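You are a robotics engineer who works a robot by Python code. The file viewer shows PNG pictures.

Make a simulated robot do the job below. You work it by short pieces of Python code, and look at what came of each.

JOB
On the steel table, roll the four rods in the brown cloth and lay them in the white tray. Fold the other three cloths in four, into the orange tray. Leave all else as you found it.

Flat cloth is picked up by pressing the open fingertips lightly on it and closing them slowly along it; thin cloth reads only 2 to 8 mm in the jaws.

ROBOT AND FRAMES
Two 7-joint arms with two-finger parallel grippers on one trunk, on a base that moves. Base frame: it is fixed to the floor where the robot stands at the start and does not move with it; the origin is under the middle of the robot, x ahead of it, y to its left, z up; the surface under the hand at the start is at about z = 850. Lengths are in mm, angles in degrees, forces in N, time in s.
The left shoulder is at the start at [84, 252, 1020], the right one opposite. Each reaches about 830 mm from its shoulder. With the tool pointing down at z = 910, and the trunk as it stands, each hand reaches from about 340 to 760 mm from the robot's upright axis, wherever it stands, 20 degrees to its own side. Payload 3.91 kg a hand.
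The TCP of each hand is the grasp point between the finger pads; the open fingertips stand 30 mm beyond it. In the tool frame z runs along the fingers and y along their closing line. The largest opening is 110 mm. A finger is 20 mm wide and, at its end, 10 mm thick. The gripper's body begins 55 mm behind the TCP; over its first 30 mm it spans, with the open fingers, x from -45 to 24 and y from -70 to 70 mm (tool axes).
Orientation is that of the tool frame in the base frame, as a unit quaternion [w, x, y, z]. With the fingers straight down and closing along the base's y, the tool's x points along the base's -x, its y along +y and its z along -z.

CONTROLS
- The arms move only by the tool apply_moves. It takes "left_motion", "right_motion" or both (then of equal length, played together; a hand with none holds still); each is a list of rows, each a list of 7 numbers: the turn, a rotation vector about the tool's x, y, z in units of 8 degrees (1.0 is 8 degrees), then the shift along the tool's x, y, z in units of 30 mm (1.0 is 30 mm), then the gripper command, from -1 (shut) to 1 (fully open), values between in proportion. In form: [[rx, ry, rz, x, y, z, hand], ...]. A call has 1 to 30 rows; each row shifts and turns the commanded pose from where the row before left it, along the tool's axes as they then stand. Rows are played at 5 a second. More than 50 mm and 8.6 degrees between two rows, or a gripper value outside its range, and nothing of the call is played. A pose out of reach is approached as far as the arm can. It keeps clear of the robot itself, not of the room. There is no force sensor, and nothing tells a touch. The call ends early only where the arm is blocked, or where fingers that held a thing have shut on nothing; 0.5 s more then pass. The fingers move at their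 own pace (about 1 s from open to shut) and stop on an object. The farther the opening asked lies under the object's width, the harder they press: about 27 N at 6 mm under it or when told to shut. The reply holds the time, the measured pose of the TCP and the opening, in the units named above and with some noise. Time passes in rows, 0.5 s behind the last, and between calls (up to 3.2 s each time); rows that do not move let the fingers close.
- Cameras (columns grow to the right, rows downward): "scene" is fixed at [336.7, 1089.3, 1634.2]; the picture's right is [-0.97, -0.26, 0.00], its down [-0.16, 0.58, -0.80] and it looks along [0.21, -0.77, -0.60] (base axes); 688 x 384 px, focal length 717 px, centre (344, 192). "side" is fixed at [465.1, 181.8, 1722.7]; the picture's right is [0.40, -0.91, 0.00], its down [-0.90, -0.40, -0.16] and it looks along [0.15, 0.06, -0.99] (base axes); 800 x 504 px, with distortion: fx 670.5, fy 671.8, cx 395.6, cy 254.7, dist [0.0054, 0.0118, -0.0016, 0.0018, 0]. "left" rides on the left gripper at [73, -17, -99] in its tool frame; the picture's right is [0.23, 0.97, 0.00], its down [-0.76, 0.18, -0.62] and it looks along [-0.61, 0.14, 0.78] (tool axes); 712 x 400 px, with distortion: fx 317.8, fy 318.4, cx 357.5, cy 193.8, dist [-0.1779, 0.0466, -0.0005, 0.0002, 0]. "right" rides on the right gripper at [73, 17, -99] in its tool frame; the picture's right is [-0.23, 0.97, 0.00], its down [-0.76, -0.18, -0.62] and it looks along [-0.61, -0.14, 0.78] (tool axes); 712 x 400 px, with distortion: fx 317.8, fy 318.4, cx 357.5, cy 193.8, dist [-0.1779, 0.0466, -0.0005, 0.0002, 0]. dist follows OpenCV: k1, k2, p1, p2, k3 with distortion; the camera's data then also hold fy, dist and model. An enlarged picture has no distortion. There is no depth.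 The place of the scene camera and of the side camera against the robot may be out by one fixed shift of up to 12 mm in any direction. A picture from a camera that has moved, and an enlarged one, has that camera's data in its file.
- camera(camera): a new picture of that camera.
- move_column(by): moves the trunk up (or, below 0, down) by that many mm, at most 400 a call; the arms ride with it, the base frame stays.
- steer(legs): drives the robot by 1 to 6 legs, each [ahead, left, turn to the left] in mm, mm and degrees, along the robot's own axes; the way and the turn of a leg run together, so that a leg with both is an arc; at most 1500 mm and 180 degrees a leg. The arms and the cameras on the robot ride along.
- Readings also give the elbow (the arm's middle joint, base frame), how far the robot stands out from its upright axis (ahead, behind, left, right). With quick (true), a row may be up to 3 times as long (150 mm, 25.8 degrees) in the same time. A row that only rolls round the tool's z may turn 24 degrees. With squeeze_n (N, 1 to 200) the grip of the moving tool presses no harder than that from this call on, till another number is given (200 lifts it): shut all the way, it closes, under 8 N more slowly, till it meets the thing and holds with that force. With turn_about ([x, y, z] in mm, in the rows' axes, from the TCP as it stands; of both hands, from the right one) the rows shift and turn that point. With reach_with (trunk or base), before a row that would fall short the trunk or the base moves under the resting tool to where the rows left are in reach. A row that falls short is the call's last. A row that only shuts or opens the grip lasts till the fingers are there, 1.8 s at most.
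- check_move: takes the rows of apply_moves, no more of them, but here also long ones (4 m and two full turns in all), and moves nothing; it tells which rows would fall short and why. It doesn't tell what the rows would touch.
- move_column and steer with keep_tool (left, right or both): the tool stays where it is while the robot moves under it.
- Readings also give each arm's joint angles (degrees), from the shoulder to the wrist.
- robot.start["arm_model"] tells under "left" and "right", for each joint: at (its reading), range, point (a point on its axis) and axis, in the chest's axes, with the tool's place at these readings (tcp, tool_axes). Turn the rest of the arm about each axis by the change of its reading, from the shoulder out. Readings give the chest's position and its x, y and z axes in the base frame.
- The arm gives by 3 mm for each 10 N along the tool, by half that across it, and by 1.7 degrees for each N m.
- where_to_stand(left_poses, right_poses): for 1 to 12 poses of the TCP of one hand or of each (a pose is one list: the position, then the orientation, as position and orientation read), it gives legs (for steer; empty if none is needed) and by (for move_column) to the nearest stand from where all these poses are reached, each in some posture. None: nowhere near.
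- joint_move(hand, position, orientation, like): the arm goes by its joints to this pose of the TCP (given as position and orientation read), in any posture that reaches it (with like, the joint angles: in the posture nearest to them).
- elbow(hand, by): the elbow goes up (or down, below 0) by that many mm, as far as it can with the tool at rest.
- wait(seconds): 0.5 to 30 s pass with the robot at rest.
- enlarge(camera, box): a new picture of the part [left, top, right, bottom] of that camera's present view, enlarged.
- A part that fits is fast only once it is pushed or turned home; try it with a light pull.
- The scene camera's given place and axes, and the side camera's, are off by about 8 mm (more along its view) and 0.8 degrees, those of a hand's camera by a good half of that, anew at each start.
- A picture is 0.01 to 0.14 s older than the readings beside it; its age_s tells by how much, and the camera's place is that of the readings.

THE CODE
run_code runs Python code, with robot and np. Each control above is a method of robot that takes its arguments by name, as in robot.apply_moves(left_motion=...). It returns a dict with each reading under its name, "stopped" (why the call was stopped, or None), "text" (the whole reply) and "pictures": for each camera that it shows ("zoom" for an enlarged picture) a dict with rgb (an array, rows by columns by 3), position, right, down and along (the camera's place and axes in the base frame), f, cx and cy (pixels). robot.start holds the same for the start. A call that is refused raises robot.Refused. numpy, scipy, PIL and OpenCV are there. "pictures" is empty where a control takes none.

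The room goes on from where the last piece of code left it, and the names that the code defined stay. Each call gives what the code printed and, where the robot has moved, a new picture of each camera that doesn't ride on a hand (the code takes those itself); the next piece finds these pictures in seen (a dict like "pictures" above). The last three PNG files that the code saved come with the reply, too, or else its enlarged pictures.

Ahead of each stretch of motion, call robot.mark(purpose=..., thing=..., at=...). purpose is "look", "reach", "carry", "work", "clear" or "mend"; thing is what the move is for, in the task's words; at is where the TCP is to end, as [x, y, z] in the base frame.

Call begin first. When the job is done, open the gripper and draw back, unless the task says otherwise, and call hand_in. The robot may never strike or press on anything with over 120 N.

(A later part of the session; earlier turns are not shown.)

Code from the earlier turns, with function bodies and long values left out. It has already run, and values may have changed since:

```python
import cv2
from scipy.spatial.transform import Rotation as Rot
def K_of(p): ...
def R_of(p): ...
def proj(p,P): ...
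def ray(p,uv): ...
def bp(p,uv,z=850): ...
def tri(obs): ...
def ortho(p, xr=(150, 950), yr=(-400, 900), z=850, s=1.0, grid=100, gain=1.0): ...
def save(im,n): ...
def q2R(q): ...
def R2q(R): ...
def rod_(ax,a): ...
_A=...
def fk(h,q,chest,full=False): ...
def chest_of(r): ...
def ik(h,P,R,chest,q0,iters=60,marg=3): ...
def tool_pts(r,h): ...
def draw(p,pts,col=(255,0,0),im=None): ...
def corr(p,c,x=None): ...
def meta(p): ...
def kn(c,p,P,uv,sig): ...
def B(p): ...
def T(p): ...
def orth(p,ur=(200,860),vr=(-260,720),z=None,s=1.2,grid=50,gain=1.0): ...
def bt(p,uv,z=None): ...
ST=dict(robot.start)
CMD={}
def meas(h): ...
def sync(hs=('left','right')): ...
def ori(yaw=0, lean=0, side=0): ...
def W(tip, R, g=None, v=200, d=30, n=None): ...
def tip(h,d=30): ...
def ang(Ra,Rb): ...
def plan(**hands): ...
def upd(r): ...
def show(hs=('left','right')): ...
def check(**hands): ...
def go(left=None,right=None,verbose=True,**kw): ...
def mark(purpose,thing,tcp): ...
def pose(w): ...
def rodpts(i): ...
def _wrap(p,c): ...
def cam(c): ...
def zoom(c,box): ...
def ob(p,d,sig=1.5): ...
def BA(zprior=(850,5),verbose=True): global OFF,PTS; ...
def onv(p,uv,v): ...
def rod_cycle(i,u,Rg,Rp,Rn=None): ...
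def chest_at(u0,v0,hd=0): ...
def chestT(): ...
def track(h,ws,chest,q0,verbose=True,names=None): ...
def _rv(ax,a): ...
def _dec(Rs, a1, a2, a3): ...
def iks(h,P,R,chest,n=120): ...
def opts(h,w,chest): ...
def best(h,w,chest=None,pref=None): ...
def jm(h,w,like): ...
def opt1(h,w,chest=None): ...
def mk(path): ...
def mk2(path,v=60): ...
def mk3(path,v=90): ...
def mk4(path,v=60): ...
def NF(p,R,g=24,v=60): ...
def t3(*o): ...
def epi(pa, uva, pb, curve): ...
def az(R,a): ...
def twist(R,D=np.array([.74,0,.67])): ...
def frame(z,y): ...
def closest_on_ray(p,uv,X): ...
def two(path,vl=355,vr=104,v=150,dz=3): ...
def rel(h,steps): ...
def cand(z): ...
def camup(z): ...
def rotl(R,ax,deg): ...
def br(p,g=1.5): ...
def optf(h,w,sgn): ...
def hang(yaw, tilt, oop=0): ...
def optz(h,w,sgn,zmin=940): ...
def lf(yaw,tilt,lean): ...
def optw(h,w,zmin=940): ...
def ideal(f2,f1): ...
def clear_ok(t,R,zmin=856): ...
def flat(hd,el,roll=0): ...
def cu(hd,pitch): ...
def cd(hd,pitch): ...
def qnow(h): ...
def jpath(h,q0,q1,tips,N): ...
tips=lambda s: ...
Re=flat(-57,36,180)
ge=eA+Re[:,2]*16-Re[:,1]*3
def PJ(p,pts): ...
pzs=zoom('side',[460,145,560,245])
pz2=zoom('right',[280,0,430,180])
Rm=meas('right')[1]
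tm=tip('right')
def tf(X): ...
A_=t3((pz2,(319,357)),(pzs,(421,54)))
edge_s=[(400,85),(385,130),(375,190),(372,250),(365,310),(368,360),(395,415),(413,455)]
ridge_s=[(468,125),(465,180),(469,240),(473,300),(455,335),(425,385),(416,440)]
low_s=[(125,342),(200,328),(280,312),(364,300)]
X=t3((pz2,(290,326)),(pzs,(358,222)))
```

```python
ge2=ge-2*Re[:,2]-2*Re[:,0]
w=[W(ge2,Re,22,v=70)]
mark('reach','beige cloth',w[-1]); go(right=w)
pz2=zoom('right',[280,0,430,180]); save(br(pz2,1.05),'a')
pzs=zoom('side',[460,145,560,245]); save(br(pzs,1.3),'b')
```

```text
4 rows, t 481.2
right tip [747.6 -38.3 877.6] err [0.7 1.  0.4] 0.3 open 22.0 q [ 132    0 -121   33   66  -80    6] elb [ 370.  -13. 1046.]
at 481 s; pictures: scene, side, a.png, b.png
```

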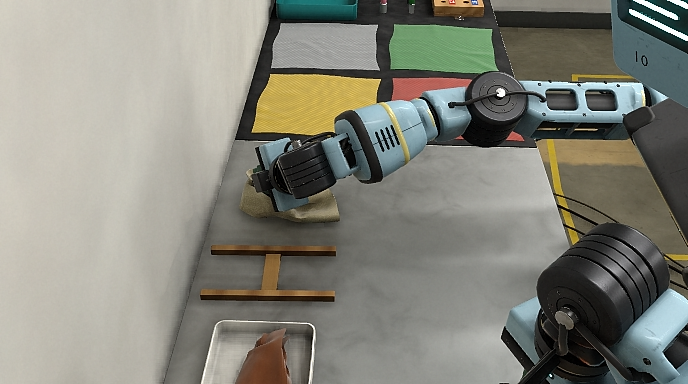

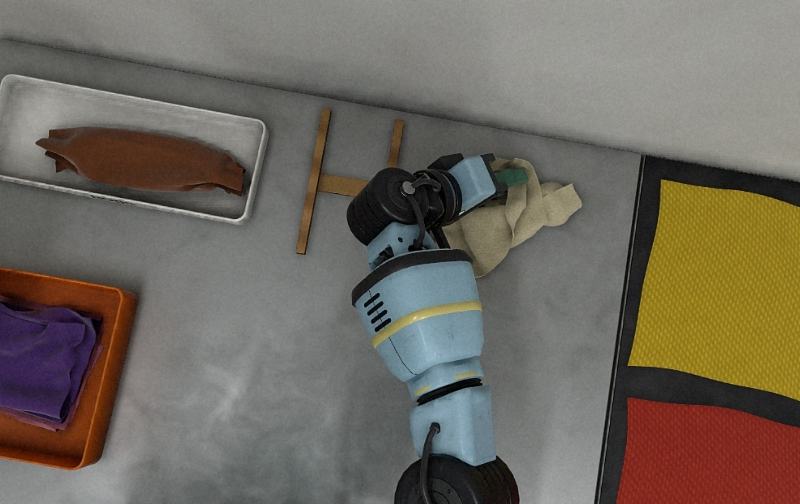

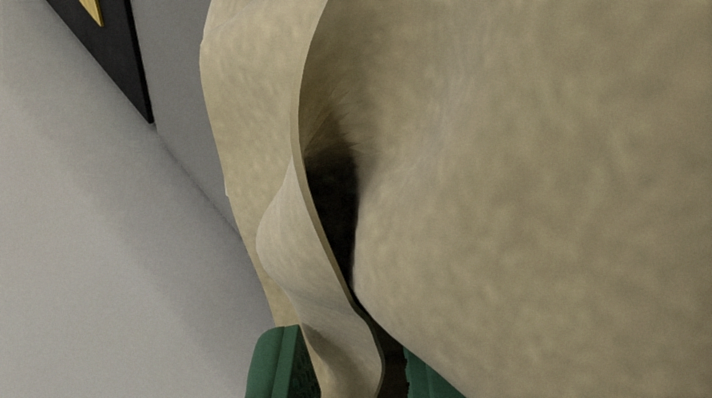

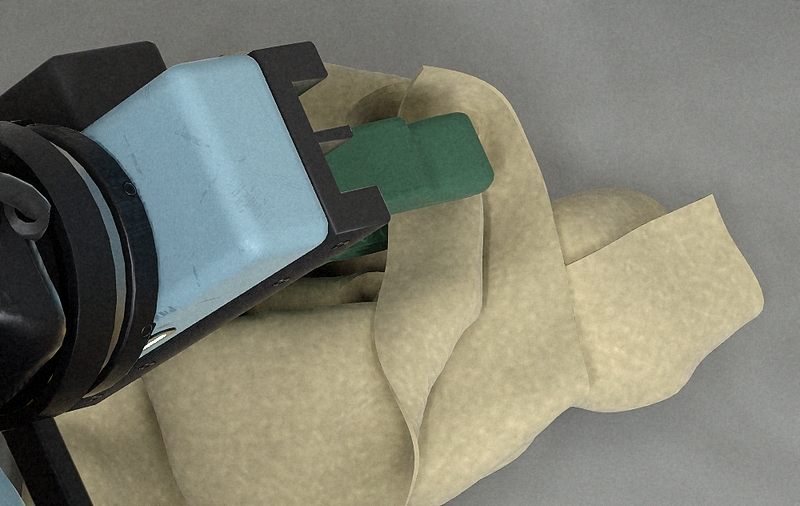

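```python
w=[W(ge2,Re,0,n=4),W(ge2,Re,0,n=1)]
mark('reach','beige cloth',w[-1]); go(right=w)
pz2=zoom('right',[260,60,450,260]); save(br(pz2,1.05),'a')
pzs=zoom('side',[460,145,560,245]); save(br(pzs,1.3),'b')
```

```text
5 rows, t 483.3
right tip [747.6 -38.5 877.7] err [0.7 0.8 0.5] 0.3 open 2.0 q [ 132    0 -121   33   66  -80    6] elb [ 370.  -13. 1046.]
at 483 s; pictures: scene, side, a.png, b.png
```

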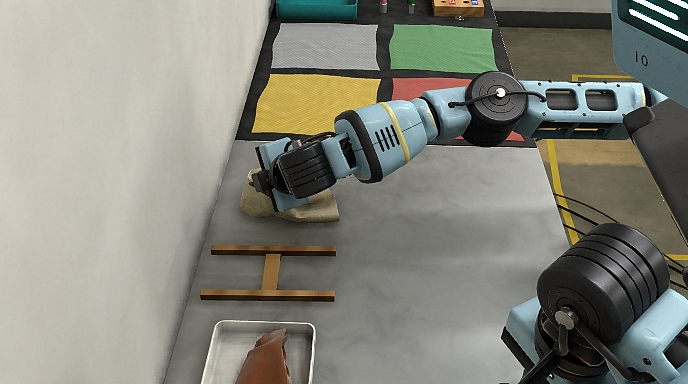

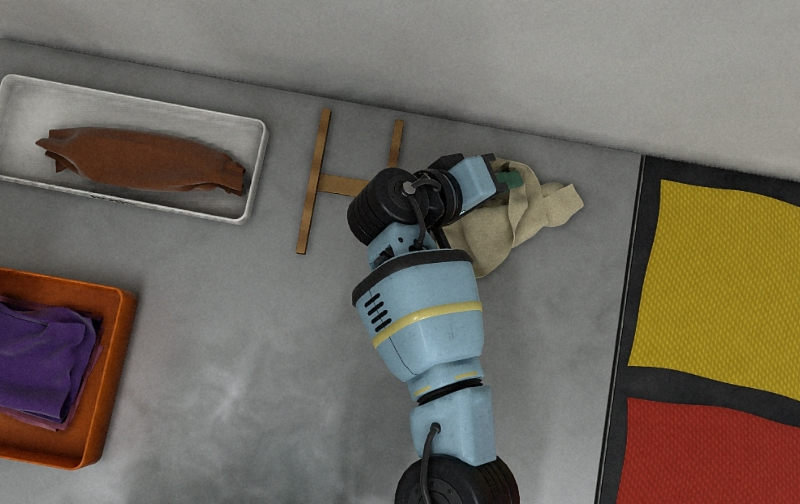

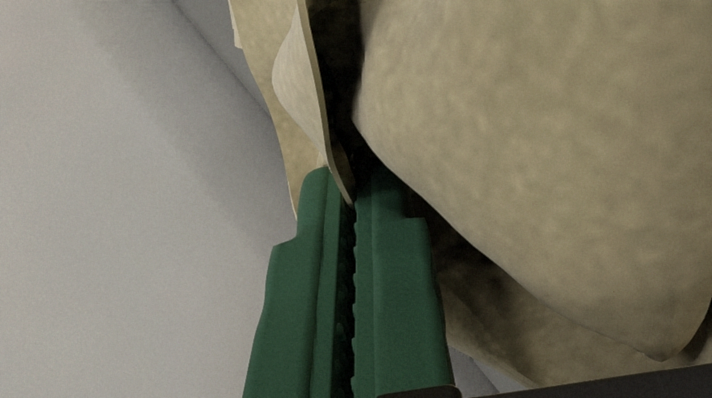

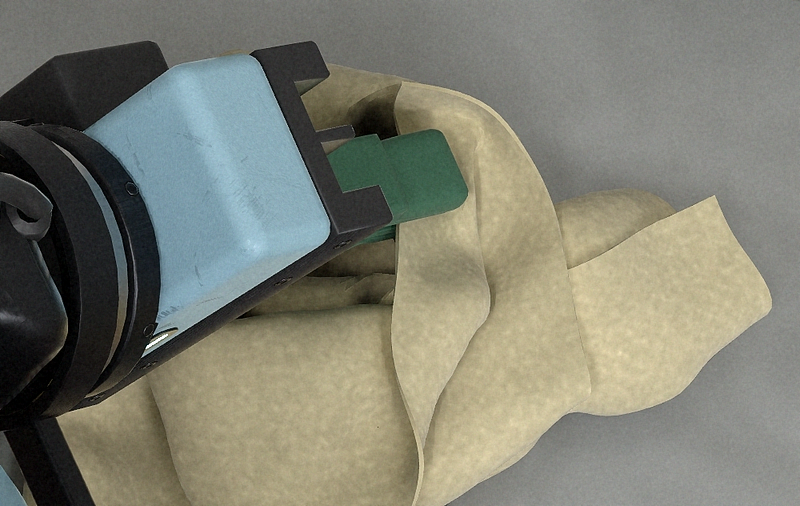

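```python
from scipy.spatial.transform import Slerp
def slerp(Ra,Rb,s): return Slerp([0,1],Rot.from_matrix([Ra,Rb]))(s).as_matrix()
Rr1=cd(80,-20)
print(ang(Re,Rr1))
for s in [0.15,0.4,0.7]:
    R=slerp(Re,Rr1,s); print(s,R[:,2].round(2),R[:,0].round(2))
for p in [(500,300,1270),(520,200,1230),(480,200,1230)]:
    for yaw,tilt,lean in [(-90,-45,0),(-90,-30,10),(-100,-45,0),(-90,-20,15),(-110,-35,5)]:
        w=W(p,lf(yaw,tilt,lean)); print(p,yaw,tilt,lean,w['R'][:,2].round(2),optz('left',w,-1),optz('left',w,1))
```

```text
111.1258352188827
0.15 [ 0.54 -0.44 -0.72] [-0.72 -0.68 -0.13]
0.4 [ 0.59  0.03 -0.81] [-0.5  -0.77 -0.39]
0.7 [ 0.46  0.57 -0.68] [-0.23 -0.66 -0.71]
(500, 300, 1270) -90 -45 0 [ 0.   -0.71 -0.71] (12, array([ 158,   19,  -69,   45,  130, -103,  -38]), array([ 301.,  547., 1208.])) (12, array([158,  19, -69,  45, -50, 103, 142]), array([ 301.,  547., 1208.]))
(500, 300, 1270) -90 -30 10 [ 0.15 -0.5  -0.85] (6, array([ 164,   15,  -72,   45,  119, -108,  -43]), array([ 287.,  524., 1234.])) (6, array([164,  15, -72,  45, -61, 108, 137]), array([ 287.,  524., 1234.]))
(500, 300, 1270) -100 -45 0 [-0.12 -0.7  -0.71] (5, array([ 164,   13,  -91,   28,  151, -110,  -56]), array([ 292.,  506., 1232.])) (5, array([164,  13, -91,  28, -29, 110, 124]), array([ 292.,  506., 1232.]))
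(500, 300, 1270) -90 -20 15 [ 0.24 -0.34 -0.91] (4, array([ 166,   13,  -73,   45,  111, -110,  -44]), array([ 280.,  508., 1246.])) (4, array([166,  13, -73,  45, -69, 110, 136]), array([ 280.,  508., 1246.]))
(500, 300, 1270) -110 -35 5 [-0.12 -0.54 -0.83] None None
(520, 200, 1230) -90 -45 0 [ 0.   -0.71 -0.71] (18, array([151,   9, -61,  45, 119, -97, -34]), array([ 329.,  488., 1183.])) (18, array([151,   9, -61,  45, -61,  97, 146]), array([ 329.,  488., 1183.]))
(520, 200, 1230) -90 -30 10 [ 0.15 -0.5  -0.85] (13, array([ 157,    4,  -64,   42,  108, -102,  -39]), array([ 312.,  458., 1211.])) (13, array([157,   4, -64,  42, -72, 102, 141]), array([ 312.,  458., 1211.]))
(520, 200, 1230) -100 -45 0 [-0.12 -0.7  -0.71] (12, array([ 157,    3,  -77,   27,  137, -103,  -52]), array([ 315.,  450., 1206.])) (12, array([157,   3, -77,  27, -43, 103, 128]), array([ 315.,  450., 1206.]))
(520, 200, 1230) -90 -20 15 [ 0.24 -0.34 -0.91] (9, array([ 161,    0,  -69,   40,  104, -105,  -41]), array([ 299.,  437., 1227.])) (9, array([161,   0, -69,  40, -76, 105, 139]), array([ 299.,  437., 1227.]))
(520, 200, 1230) -110 -35 5 [-0.12 -0.54 -0.83] None None
(480, 200, 1230) -90 -45 0 [ 0.   -0.71 -0.71] (21, array([149,  14, -57,  60, 119, -94, -24]), array([ 331.,  518., 1170.])) (18, array([151,  15, -63,  60, -56,  92, 154]), array([ 325.,  525., 1180.]))
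(480, 200, 1230) -90 -30 10 [ 0.15 -0.5  -0.85] (14, array([ 156,   10,  -63,   57,  111, -101,  -29]), array([ 313.,  492., 1207.])) (14, array([156,  10, -63,  57, -69, 101, 151]), array([ 313.,  492., 1207.]))
(480, 200, 1230) -100 -45 0 [-0.12 -0.7  -0.71] (17, array([152,  11, -64,  50, 128, -98, -38]), array([ 326.,  502., 1184.])) (17, array([152,  11, -64,  50, -52,  98, 142]), array([ 326.,  502., 1184.]))
(480, 200, 1230) -90 -20 15 [ 0.24 -0.34 -0.91] (9, array([ 160,    6,  -65,   55,  105, -106,  -30]), array([ 304.,  468., 1223.])) (9, array([160,   6, -65,  55, -75, 106, 150]), array([ 304.,  468., 1223.]))
(480, 200, 1230) -110 -35 5 [-0.12 -0.54 -0.83] (8, array([ 162,    3,  -82,   35,  137, -107,  -58]), array([ 300.,  451., 1227.])) (8, array([162,   3, -82,  35, -43, 107, 122]), array([ 300.,  451., 1227.]))
at 483 s; pictures: none, as the robot has not moved
```

```python
w=[W((725,-40,960),slerp(Re,Rr1,0.08),0,v=160),W((650,-20,1090),slerp(Re,Rr1,0.4),0,v=200),W((560,40,1175),slerp(Re,Rr1,0.75),0,v=200),W((510,130,1200),Rr1,0,v=160)]
r=check(right=w)
if 'short' not in r['text']:
    mark('carry','beige cloth',w[-1]); go(right=w)
    pr=cam('right'); save(br(pr,1.3),'a')
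    pl=cam('left'); save(br(pl,1.3),'b')
```

```text
19 rows: every row is in reach
19 rows, t 487.8
right tip [ 509.2  131.3 1199.3] err [-1.   1.3 -0.8] 0.3 open 2.0 q [138  42 -64  88 131 -62 -27] elb [ 292. -246. 1094.]
at 489 s; pictures: scene, side, a.png, b.png
```

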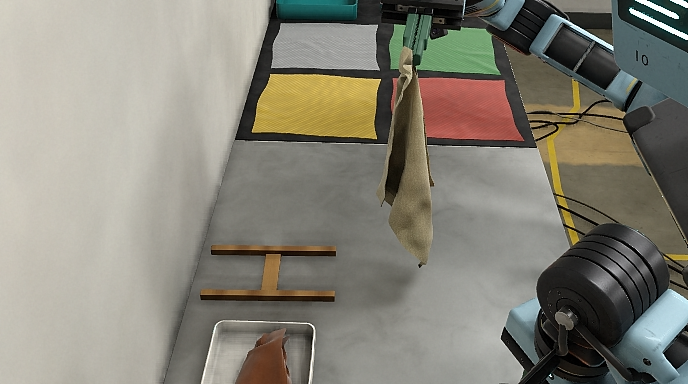

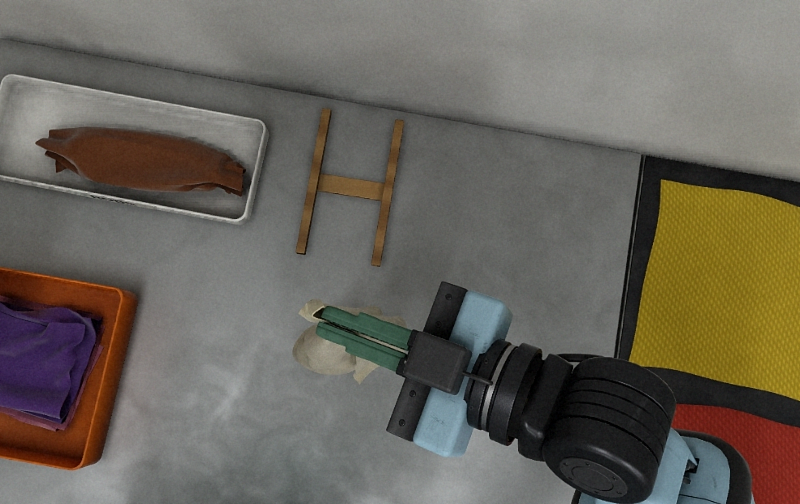

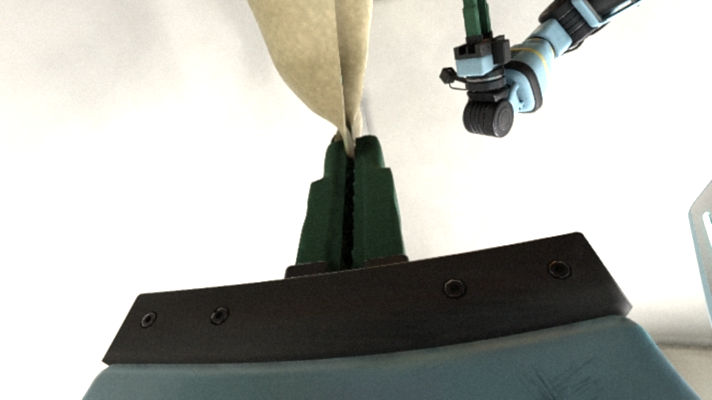

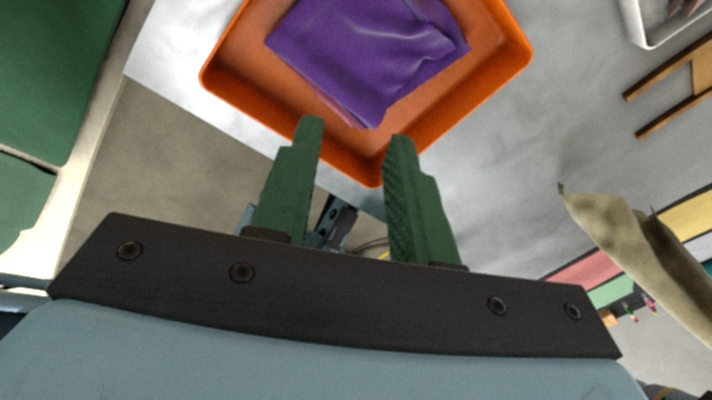

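```python
z1=zoom('scene',[350,20,470,110]); save(br(z1,1.3),'a')
z2=zoom('side',[270,280,410,400]); save(br(z2,1.3),'b')
z3=zoom('scene',[330,30,490,280]); save(br(z3,1.3),'c')
```

```text
at 494 s; pictures: a.png, b.png, c.png
```

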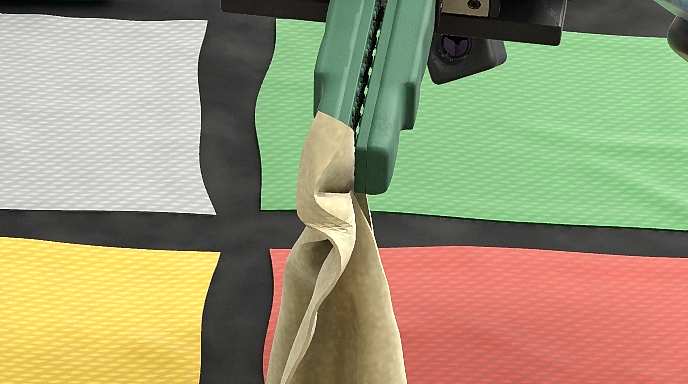

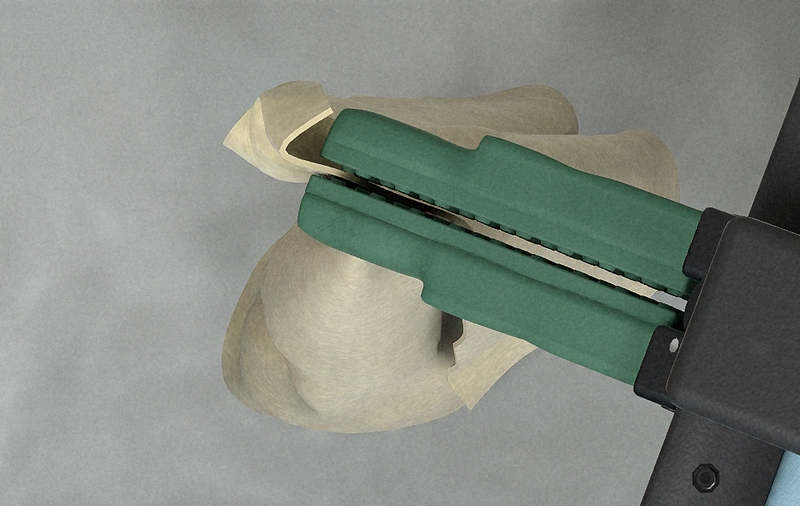

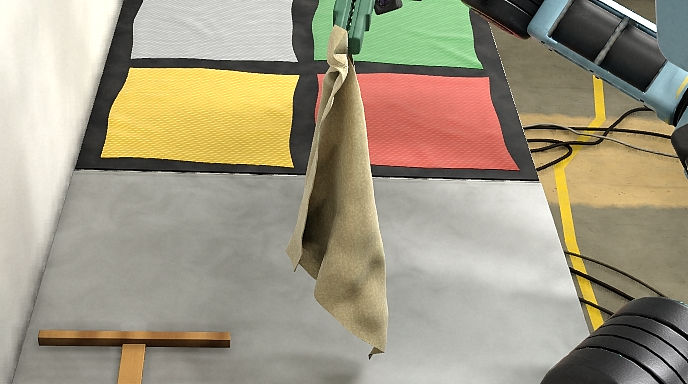

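```python
Rm=meas('right')[1]; tm=tip('right')
X=t3((z1,(319,112)),(z2,(332,110))); print('A',tf(X))
X=t3((z1,(371,160)),(z2,(305,205))); print('near finger tip top centre',tf(X))
X=t3((z1,(353,130)),(z2,(283,150))); print('A bend',tf(X))
z4=zoom('scene',[360,150,460,280]); save(br(z4,1.3),'a')
pr=cam('right'); z5=zoom('right',[230,0,450,190]); save(br(z5,1.1),'b')
z6=zoom('left',[540,150,712,360]); save(br(z6,1.5),'c')
print(T(z1['position']))
```

```text
[ 525.   129.5 1218.6] [0.9 0.9]
A [-18.4 -16.   -5.5]
[ 508.3  132.7 1204.6] [0.6 0.6]
near finger tip top centre [-5.4  1.1 -0.7]
[ 515.8  137.1 1216.6] [1.7 1.7]
A bend [-18.6  -5.5   0.6]
[ 576.19  978.21 1625.8 ]
at 494 s; pictures: a.png, b.png, c.png
```

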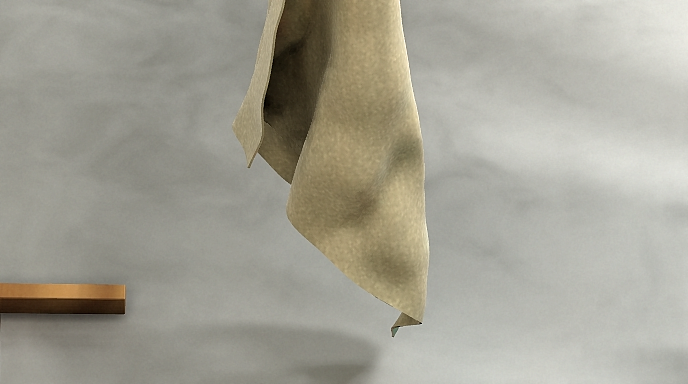

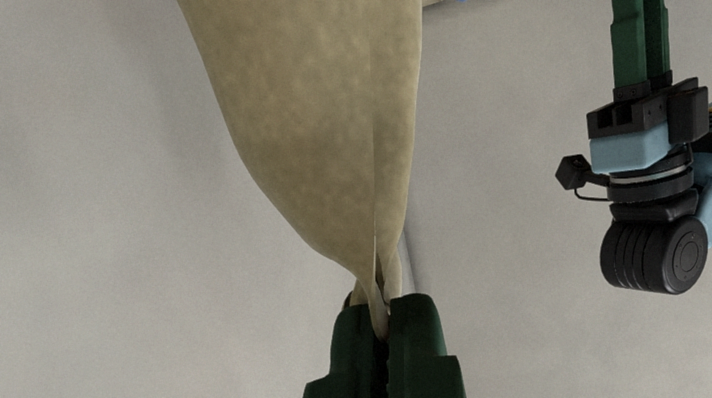

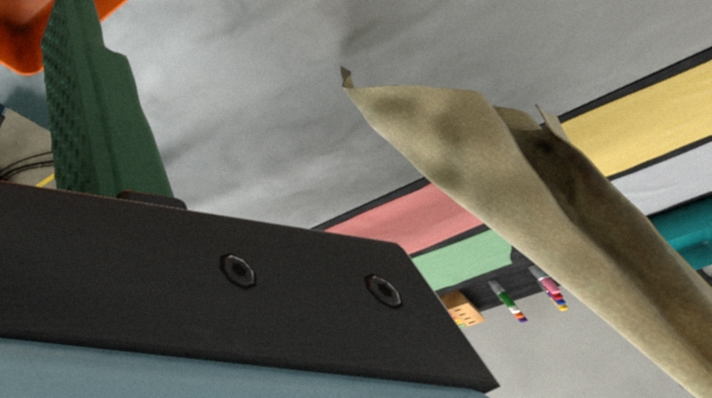

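```python
z7=zoom('scene',[395,150,465,210]); save(br(z7,1.4),'a')
z8=zoom('side',[330,335,410,395]); save(br(z8,1.4),'b')
pc=cam('scene'); save(br(pc,1.2),'c')
for p,lean in [((505,110,1130),15),((448,110,1050),10),((330,110,958),0),((415,110,940),-19),((472,110,873),-38),((490,110,863),-40)]:
    for tilt in (0,-25):
        w=W(p,lf(-90,tilt,lean)); print(p,lean,tilt,'flip',optz('right',w,-1),'| unfl',optz('right',w,1))
print(_A['right']['rg'])
```

```text
(505, 110, 1130) 15 0 flip (10, array([ 160,   20,  -85,   76,  106, -105,  149]), array([ 301., -127., 1210.])) | unfl (10, array([160,  20, -85,  76, -74, 105, -31]), array([ 301., -127., 1210.]))
(505, 110, 1130) 15 -25 flip (1, array([ 168,    5, -103,   66,  106, -114,  145]), array([ 285.,  -44., 1246.])) | unfl (1, array([ 168,    5, -103,   66,  -74,  114,  -35]), array([ 285.,  -44., 1246.]))
(448, 110, 1050) 10 0 flip (11, array([158,  27, -91,  97, 112, -98, 161]), array([ 296., -167., 1194.])) | unfl (14, array([156,  27, -87,  97, -69, 100, -18]), array([ 302., -167., 1184.]))
(448, 110, 1050) 10 -25 flip (5, array([ 165,   12, -103,   88,  112, -110,  161]), array([ 294.,  -81., 1232.])) | unfl (5, array([ 165,   12, -103,   88,  -68,  110,  -19]), array([ 294.,  -81., 1232.]))
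(330, 110, 958) 0 0 flip (1, array([ 126,   27,  -61,  122,  108, -114, -171]), array([ 347., -167., 1044.])) | unfl (21, array([148,  33, -85, 122, -64,  94,   1]), array([ 309., -196., 1143.]))
(330, 110, 958) 0 -25 flip None | unfl (11, array([158,  16, -99, 113, -58, 104,   2]), array([ 314., -102., 1201.]))
(415, 110, 940) -19 0 flip (18, array([ 151,   24, -104,   91,  130,  -95,  154]), array([ 325., -153., 1153.])) | unfl (19, array([ 151,   24, -104,   91,  -50,   95,  -26]), array([ 325., -153., 1153.]))
(415, 110, 940) -19 -25 flip (11, array([ 159,    6, -120,   84,  133, -104,  148]), array([ 321.,  -52., 1200.])) | unfl (11, array([ 159,    6, -120,   84,  -47,  104,  -32]), array([ 321.,  -52., 1200.]))
(472, 110, 873) -38 0 flip (12, array([ 145,    7, -129,   58,  151, -103,  127]), array([ 358.,  -56., 1119.])) | unfl (12, array([ 146,    6, -132,   58,  -27,  103,  -54]), array([ 356.,  -52., 1124.]))
(472, 110, 873) -38 -25 flip (2, array([ 146,  -11, -144,   49,  148, -113,  118]), array([ 348.,   39., 1117.])) | unfl (2, array([ 146,  -11, -144,   49,  -32,  113,  -62]), array([ 348.,   39., 1117.]))
(490, 110, 863) -40 0 flip (7, array([ 142,    1, -136,   46,  156, -108,  121]), array([ 363.,  -26., 1100.])) | unfl (8, array([ 143,    0, -139,   46,  -21,  107,  -60]), array([ 362.,  -22., 1103.]))
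(490, 110, 863) -40 -25 flip None | unfl None
[[ -66.  170.]
 [ -23.  147.]
 [-147.  147.]
 [   2.  144.]
 [-164.  164.]
 [-115.  115.]
 [-172.  172.]]
at 494 s; pictures: a.png, b.png, c.png
```

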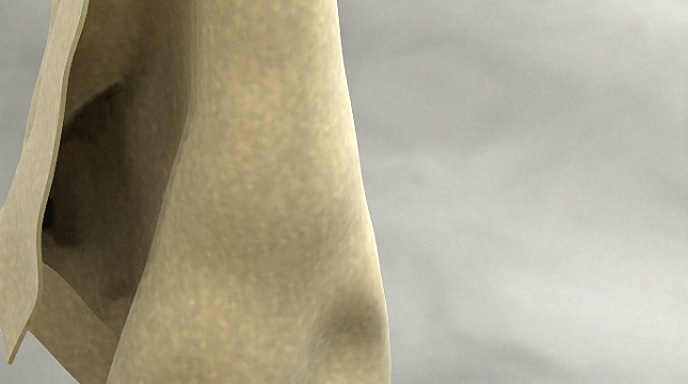

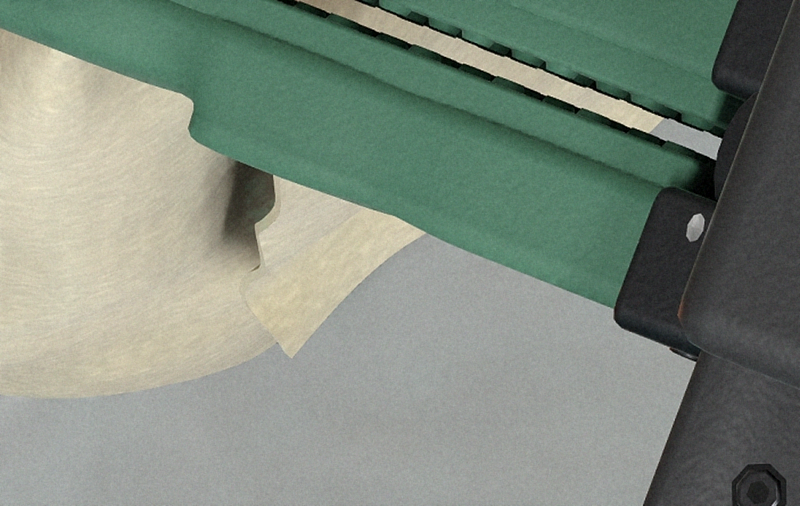

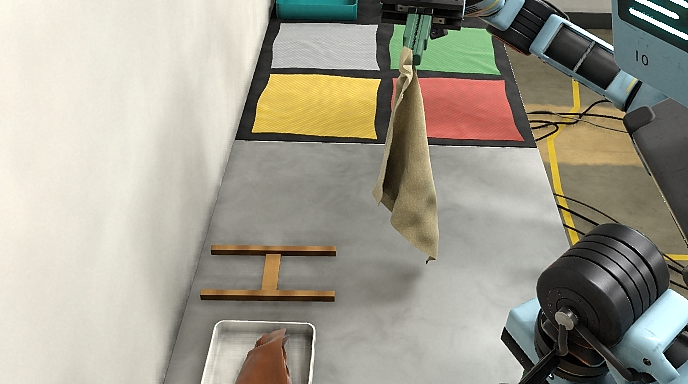

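```python
z2=zoom('side',[270,280,410,400]); z3=zoom('scene',[330,30,490,280]); z6=zoom('left',[540,150,712,360])
save(br(z2,1.3),'a'); save(br(z3,1.3),'b'); save(br(z6,1.5),'c')
for nm,uv in [('C',(292,357)),('Ea1',(242,295)),('Ea2',(258,265)),('Ea3',(275,200)),('Ec',(425,232)),('cone',(100,398)),('cone2',(270,345))]:
    print(nm,[bt(z8,uv,z).round() for z in (930,970,1010)])
```

```text
C [array([[469., 110., 930.]]), array([[471., 108., 970.]]), array([[ 472.,  106., 1010.]])]
Ea1 [array([[476., 118., 930.]]), array([[477., 116., 970.]]), array([[ 478.,  113., 1010.]])]
Ea2 [array([[481., 117., 930.]]), array([[482., 114., 970.]]), array([[ 482.,  112., 1010.]])]
Ea3 [array([[490., 116., 930.]]), array([[490., 114., 970.]]), array([[ 490.,  111., 1010.]])]
Ec [array([[489.,  95., 930.]]), array([[490.,  94., 970.]]), array([[ 490.,   92., 1010.]])]
cone [array([[459., 135., 930.]]), array([[461., 131., 970.]]), array([[ 463.,  128., 1010.]])]
cone2 [array([[470., 113., 930.]]), array([[472., 111., 970.]]), array([[ 473.,  109., 1010.]])]
at 494 s; pictures: a.png, b.png, c.png
```

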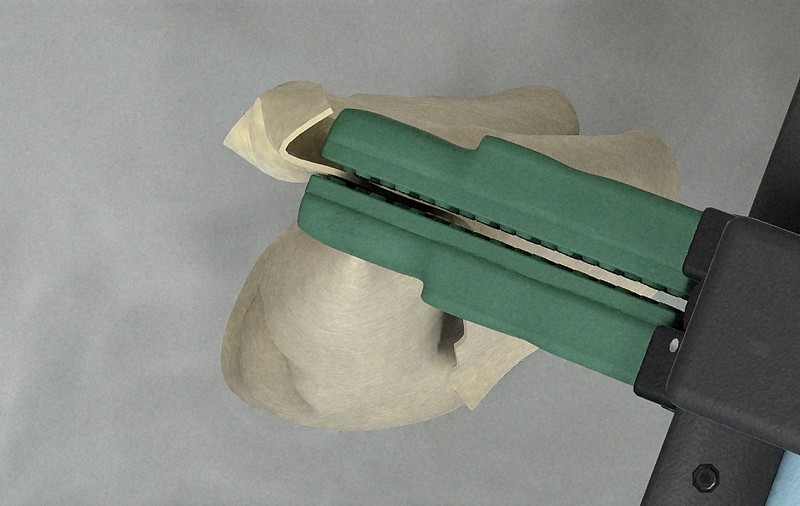

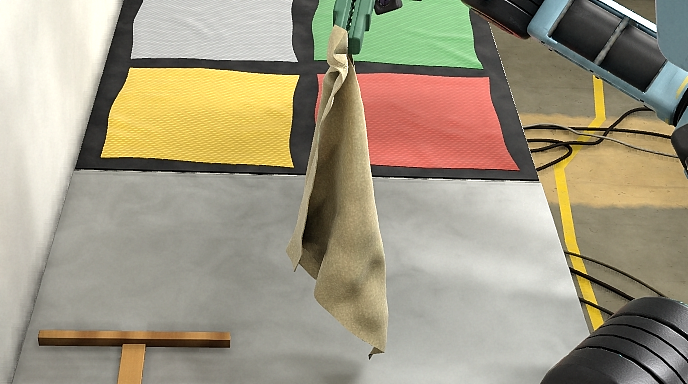

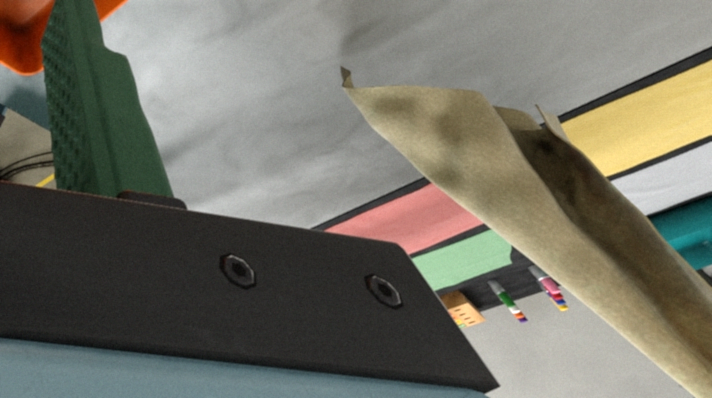

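```python
for p in [(510,150,1235),(530,150,1235),(540,130,1230)]:
    for hd,pt in [(20,-20),(20,-25),(30,-20),(10,-20)]:
        w=W(p,cd(hd,pt)); print(p,hd,pt,'flip',optz('right',w,-1))
for p in [(481,300,1010),(481,160,1015),(500,160,1015)]:
    for hd,pt in [(-95,0),(-95,15),(-80,0),(-80,15),(-110,0),(-95,-15)]:
        w=W(p,cd(hd,pt)); print(p,hd,pt,'neg',optz('left',w,-1),'| pos',optz('left',w,1))
```

```text
(510, 150, 1235) 20 -20 flip (25, array([145,  29, -58, 110,  59, -89,  57]), array([ 318., -179., 1141.]))
(510, 150, 1235) 20 -25 flip (23, array([147,  27, -58, 105,  64, -91,  55]), array([ 317., -171., 1152.]))
(510, 150, 1235) 30 -20 flip (31, array([138,  30, -50, 109,  64, -84,  46]), array([ 325., -189., 1111.]))
(510, 150, 1235) 10 -20 flip (19, array([149,  25, -63, 108,  56, -96,  65]), array([ 318., -157., 1163.]))
(530, 150, 1235) 20 -20 flip (27, array([142,  27, -56, 106,  57, -88,  54]), array([ 327., -171., 1130.]))
(530, 150, 1235) 20 -25 flip (24, array([144,  26, -56, 102,  62, -91,  52]), array([ 326., -163., 1141.]))
(530, 150, 1235) 30 -20 flip (32, array([138,  30, -51, 106,  63, -81,  44]), array([ 326., -186., 1109.]))
(530, 150, 1235) 10 -20 flip (21, array([148,  25, -64, 105,  54, -94,  63]), array([ 320., -155., 1160.]))
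(540, 130, 1230) 20 -20 flip (29, array([140,  30, -55, 107,  57, -86,  51]), array([ 323., -186., 1119.]))
(540, 130, 1230) 20 -25 flip (26, array([142,  28, -55, 102,  62, -89,  49]), array([ 323., -178., 1131.]))
(540, 130, 1230) 30 -20 flip (34, array([136,  32, -50, 106,  64, -80,  41]), array([ 322., -200., 1099.]))
(540, 130, 1230) 10 -20 flip (23, array([147,  28, -63, 106,  54, -92,  62]), array([ 318., -172., 1150.]))
(481, 300, 1010) -95 0 neg (16, array([ 152,   46, -131,   98, -148,  -57, -117]), array([ 265.,  688., 1117.])) | pos (62, array([106,  51, -66,  98, -19,  53, 103]), array([259., 705., 959.]))
(481, 300, 1010) -95 15 neg (23, array([ 140,   48, -124,   97, -139,  -62, -127]), array([ 277.,  691., 1069.])) | pos (63, array([104,  51, -73,  97,   4,  52,  81]), array([257., 703., 947.]))
(481, 300, 1010) -80 0 neg (19, array([ 151,   56, -126,  112, -143,  -34, -123]), array([ 231.,  723., 1100.])) | pos (52, array([ 99,  57, -59, 112, -31,  32, 114]), array([227., 728., 947.]))
(481, 300, 1010) -80 15 neg (30, array([ 132,   57, -112,  110, -134,  -41, -138]), array([ 242.,  726., 1038.])) | pos (54, array([101,  58, -73, 110,  14,  32,  68]), array([227., 728., 950.]))
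(481, 300, 1010) -110 0 neg (13, array([ 148,   37, -131,   83, -151,  -77, -113]), array([ 301.,  645., 1115.])) | pos (43, array([125,  44, -93,  83,   1,  72,  88]), array([ 297.,  673., 1022.]))
(481, 300, 1010) -95 -15 neg (31, array([102,  46, -49,  98, 133, -64, -52]), array([275., 684., 943.])) | pos (54, array([116,  51, -70,  98, -32,  57, 118]), array([268., 703., 997.]))
(481, 160, 1015) -95 0 neg (24, array([ 145,   31, -119,   97, -140,  -41, -121]), array([ 322.,  613., 1110.])) | pos (57, array([112,  34, -73,  97, -24,  36, 108]), array([323., 627., 965.]))
(481, 160, 1015) -95 15 neg (33, array([ 134,   31, -114,   96, -129,  -48, -135]), array([ 334.,  612., 1059.])) | pos (57, array([112,  34, -83,  96,  14,  37,  70]), array([323., 625., 960.]))
(481, 160, 1015) -80 0 neg (46, array([106,  38, -68, 111, 118, -19, -37]), array([307., 644., 942.])) | pos (52, array([118,  40, -82, 111, -29,  11, 115]), array([310., 654., 992.]))
(481, 160, 1015) -80 15 neg (27, array([ 112,   39,  -86,  109, -134,  -18, -145]), array([310., 647., 964.])) | pos (55, array([109,  38, -82, 109,  39,  16,  41]), array([308., 646., 952.]))
(481, 160, 1015) -110 0 neg (20, array([ 145,   22, -125,   81, -144,  -64, -114]), array([ 342.,  564., 1116.])) | pos (51, array([119,  28, -83,  81,  -8,  58,  95]), array([345., 591., 997.]))
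(481, 160, 1015) -95 -15 neg (45, array([106,  28, -56,  96, 119, -54, -40]), array([333., 597., 943.])) | pos (46, array([123,  34, -79,  96, -38,  42, 126]), array([ 330.,  624., 1017.]))
(500, 160, 1015) -95 0 neg (25, array([ 145,   29, -121,   92, -139,  -44, -120]), array([ 328.,  600., 1113.])) | pos (56, array([114,  33, -76,  92, -19,  39, 103]), array([329., 619., 975.]))
(500, 160, 1015) -95 15 neg (32, array([ 133,   30, -113,   91, -132,  -50, -132]), array([ 339.,  604., 1053.])) | pos (55, array([114,  32, -86,  91,  16,  40,  69]), array([330., 616., 969.]))
(500, 160, 1015) -80 0 neg (40, array([106,  36, -67, 106, 124, -21, -43]), array([312., 636., 942.])) | pos (53, array([117,  39, -82, 106, -25,  14, 111]), array([315., 647., 990.]))
(500, 160, 1015) -80 15 neg (29, array([ 115,   37,  -88,  104, -135,  -21, -143]), array([317., 640., 975.])) | pos (60, array([109,  37, -81, 104,  31,  18,  49]), array([313., 639., 951.]))
(500, 160, 1015) -110 0 neg (21, array([ 144,   19, -126,   75, -143,  -68, -113]), array([ 347.,  549., 1114.])) | pos (48, array([121,  25, -85,  75,  -5,  61,  93]), array([ 351.,  578., 1004.]))
(500, 160, 1015) -95 -15 neg (43, array([107,  26, -55,  91, 121, -56, -43]), array([338., 588., 946.])) | pos (48, array([122,  32, -78,  91, -36,  44, 123]), array([ 335.,  614., 1016.]))
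at 494 s; pictures: none, as the robot has not moved
```

```python
Rr2=cd(55,-20); pr2=(560,150,1245)
print(optz('right',W(pr2,Rr2),-1))
Rl0=CMD['left'][1]; Rl1=cd(-61,0); pl1=np.array([462,232,1020.])
print(ang(Rl0,Rl1))
def allq(h,w,zs=(960,1000,1050,1100)):
    chest=chestT(); Q,m,d=iks(h,w['p'],w['R'],chest,n=360); k=np.where(Q[:,2]<=0)[0]
    ez=np.array([fk(h,Q[i],chest,True)[2][3][2] for i in k])
    for z in zs:
        for sg in(-1,1):
            kk=[j for j in range(len(k)) if Q[k[j],5]*sg>0]
            if not kk: continue
            j=kk[np.argmin(abs(ez[kk]-z))]
            if abs(ez[j]-z)<15: print('    ez',round(ez[j]),Q[k[j]].round().astype(int),round(m[k[j]]))
for s in (0.33,0.66,1):
    p=np.array([400,560,1040])*(1-s)+pl1*s; print(s,p.round(),slerp(Rl0,Rl1,s)[:,2].round(2)); allq('left',W(p,slerp(Rl0,Rl1,s)))
allq('left',W((520,130,1020),Rl1))
```

```text
(40, array([130,  27, -40,  88,  85, -73,   7]), array([ 340., -175., 1074.]))
111.63758587055331
0.33 [ 420.  452. 1033.] [-0.01 -0.63 -0.78]
    ez 960 [ 103   47  -22  103  113 -112  -64] 3
    ez 960 [103  47 -22 103 -67 112 116] 3
    ez 1001 [ 112   56  -39  103  120 -101  -70] 14
    ez 1001 [112  56 -39 103 -60 101 110] 14
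    ez 1050 [130  64 -64 103 128 -91 -76] 24
    ez 1050 [130  64 -64 103 -52  91 104] 24
    ez 1100 [154  66 -95 103 137 -83 -84] 16
    ez 1100 [154  66 -95 103 -43  83  96] 16
0.66 [ 441.  344. 1027.] [ 0.17 -0.9  -0.4 ]
    ez 959 [ 99  58 -40 117 118 -60 -46] 46
    ez 959 [ 99  58 -40 117 -62  60 134] 38
    ez 999 [111  64 -57 117 126 -52 -51] 38
    ez 999 [111  64 -57 117 -54  52 129] 43
    ez 1050 [134  67 -84 117 138 -45 -61] 26
    ez 1050 [134  67 -84 117 -42  45 119] 36
    ez 1102 [ 158   66 -113  117  153  -38  -74] 11
    ez 1102 [ 158   66 -113  117  -27   38  106] 12
1 [ 462.  232. 1020.] [ 0.48 -0.87  0.  ]
    ez 959 [106  53 -69 131  33 -19  51] 33
    ez 959 [ 106   53  -69  131 -147   19 -129] 17
    ez 1002 [119  54 -84 131  11 -16  77] 33
    ez 992 [ 116   54  -80  131 -164   16 -109] 0
    ez 1051 [ 134   54 -101  131  -18  -17  111] 33
    ez 1051 [ 134   54 -101  131  162   17  -69] 2
    ez 1098 [ 147   51 -116  131  -39  -21  137] 23
    ez 1098 [ 147   51 -116  131  141   21  -43] 23
    ez 959 [111  32 -74 114  25 -22  56] 50
    ez 959 [ 111   32  -74  114 -155   22 -124] 9
    ez 1002 [120  33 -85 114   8 -20  79] 50
    ez 1050 [131  33 -98 114 -13 -20 107] 39
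    ez 1058 [ 133   33 -100  114  163   20  -68] 1
    ez 1101 [ 142   31 -110  114  -31  -24  133] 28
    ez 1101 [ 142   31 -110  114  149   24  -47] 15
at 494 s; pictures: none, as the robot has not moved
```

```python
wl=[W((432,400,1035),cd(-58,-52),26,v=220),W((452,290,1024),cd(-57,-20),26,v=200),W(pl1,Rl1,26,v=150)]
wr=[W((545,144,1232),cd(62,-20),0,v=100),W(pr2,Rr2,0,v=60),None]
for w in wl[:2]: allq('left',w,(1000,1100))
r=check(left=wl,right=wr)
if 'short' not in r['text']:
    mark('reach','beige cloth',wl[-1]); go(left=wl,right=wr)
```

```text
ez 1001 [113  53 -37 119 100 -93   9] 22
    ez 1001 [ 113   53  -37  119  -80   93 -171] 1
    ez 1100 [151  64 -85 119 114 -70   2] 19
    ez 1000 [114  59 -61 133  75 -41  25] 31
    ez 1000 [ 114   59  -61  133 -105   41 -155] 17
    ez 1099 [ 152   62 -104  133   73  -22   35] 18
    ez 1099 [ 152   62 -104  133 -107   22 -145] 18
22 rows: every row is in reach
22 rows, t 498.5
left tip [ 461.4  231.8 1019.4] err [-0.7 -0.2 -0.6] 0.2 open 26.7 q [108  53 -72 131  29 -19  56] elb [254. 712. 966.]
right tip [ 558.6  151.6 1244.7] err [-1.4  1.6 -0.4] 0.4 open 2.0 q [152  39 -76  88 109 -50   4] elb [ 282. -226. 1155.]
at 499 s; pictures: scene, side
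```

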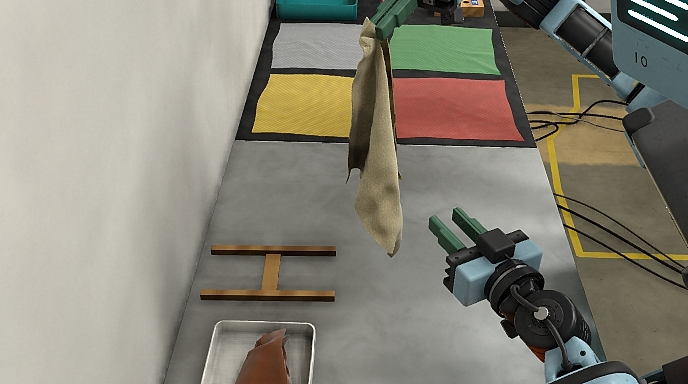

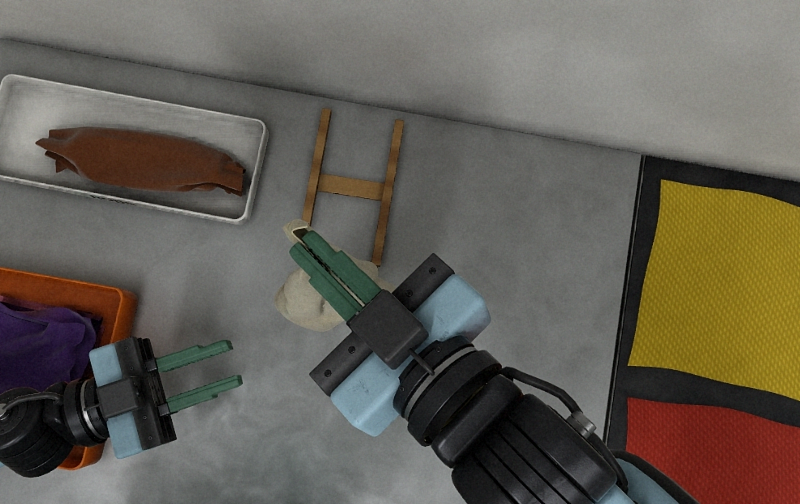

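```python
pl=cam('left'); save(br(pl,1.3),'a')
z2=zoom('side',[260,250,380,350]); save(br(z2,1.3),'b')
z3=zoom('scene',[320,90,450,220]); save(br(z3,1.3),'c')
```

```text
at 499 s; pictures: a.png, b.png, c.png
```

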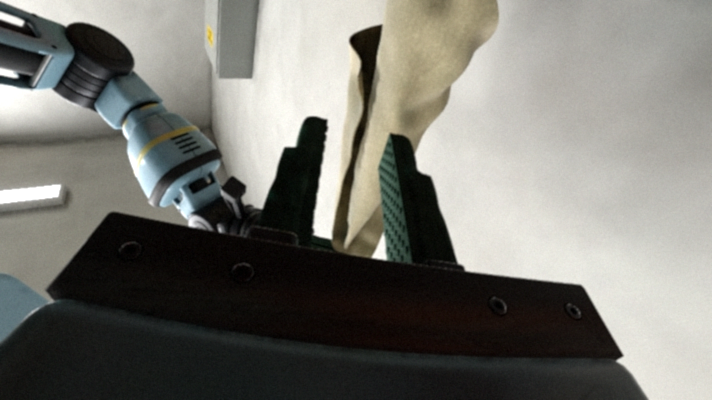

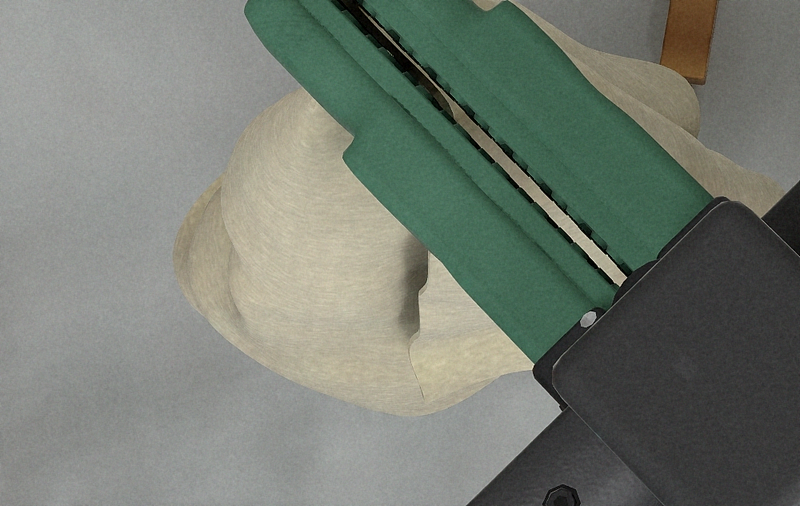

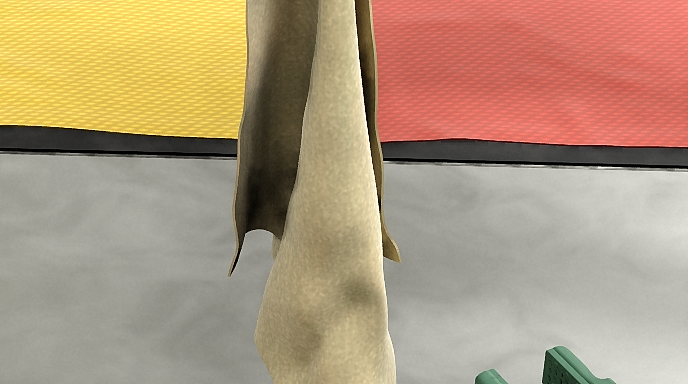

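```python
zl=zoom('left',[300,0,440,140]); save(br(zl,1.5),'a')
z2=zoom('side',[290,285,360,340]); save(br(z2,1.3),'b')
z3=zoom('scene',[370,140,440,200]); save(br(z3,1.3),'c')
```

```text
at 499 s; pictures: a.png, b.png, c.png
```

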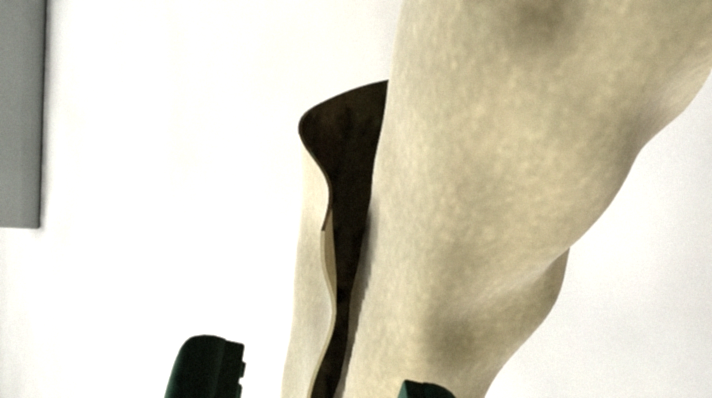

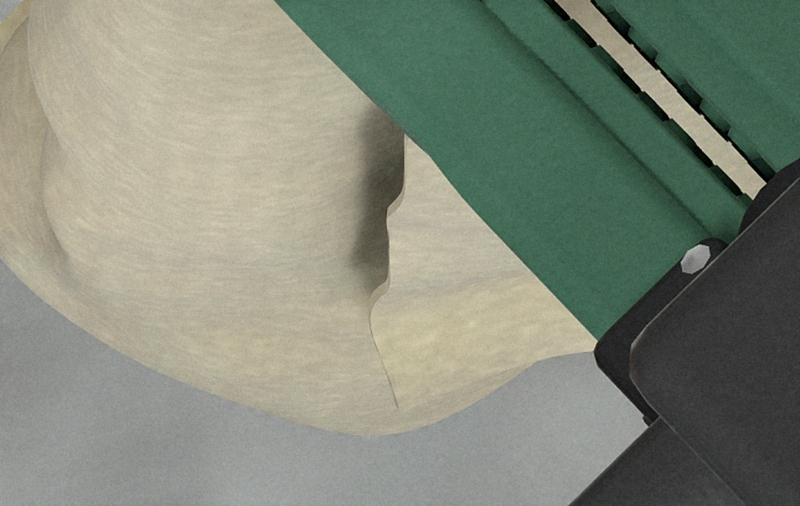

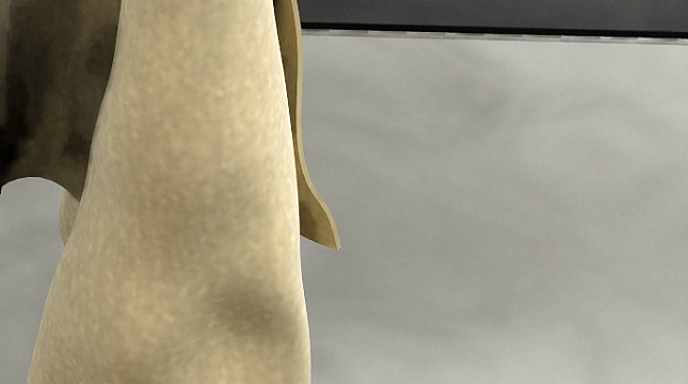

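```python
Rm=meas('left')[1]; tm=tip('left')
X=t3((zl,(323,230)),(z2,(397,407))); print('C l+side',tf(X))
X=t3((zl,(323,230)),(z3,(339,248))); print('C l+scene',tf(X))
X=t3((z2,(397,407)),(z3,(339,248))); print('C side+scene',tf(X))
Ec=[(397,407),(470,390),(535,360),(595,350)]
for uv in [(330,195),(318,165),(303,140)]:
    X=epi(zl,uv,z2,Ec); print('  Ec',tf(X))
Ea=[(397,407),(375,345),(370,310),(387,280),(387,215),(404,185),(404,135)]
for uv in [(327,265),(334,300),(328,345),(313,390)]:
    X=epi(zl,uv,z2,Ea); print('  Ea',tf(X))
zf=zoom('side',[190,325,260,405]); save(br(zf,1.3),'a')
zf2=zoom('scene',[415,195,485,255]); save(br(zf2,1.3),'b')
def PJ(p,pts): return proj(p,[B(np.array(x,float)) for x in pts])
g=ST['left_opening']/2
pts=[tm+Rm@np.array([x,y,0]) for x in(-10,10) for y in(-g,g)]
for p,n in((zf,'a'),(zf2,'b'),(zl,'c')):
    im=br(p,1.3)
    for uv in PJ(p,pts): cv2.circle(im,tuple(np.int32(uv)),3,(255,0,0),-1)
    save(im,n)
```

```text
[ 513.5  147.1 1019.2] [1.4 1.4]
C l+side [ 0.2  4.3 99.5]
[ 512.8  145.4 1019.4] [0.2 0.2]
C l+scene [ -0.    2.8 100.5]
[ 513.7  147.7 1021.3] [0.9 0.9]
C side+scene [-1.9  4.7 99. ]
[ 525.   127.1 1015.9] 0.2
  Ec [  3.5   4.5 122.4]
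[ 522.8  126.1 1009. ] 3.2
  Ec [ 10.4   2.1 122.3]
[ 520.4  124.9 1003.8] 6.2
  Ec [ 15.6  -0.5 122.1]
[ 515.7  147.6 1028.4] 0.1
  Ea [ -9.    6.4 100.1]
[ 519.9  149.2 1038.1] 0.1
  Ea [-18.7  10.9 100.7]
[ 522.3  148.6 1052.9] 0.0
  Ea [-33.5  12.7 102.4]
[ 522.5  146.9 1069.7] 0.0
  Ea [-50.3  12.  104. ]
at 499 s; pictures: a.png, b.png, c.png
```

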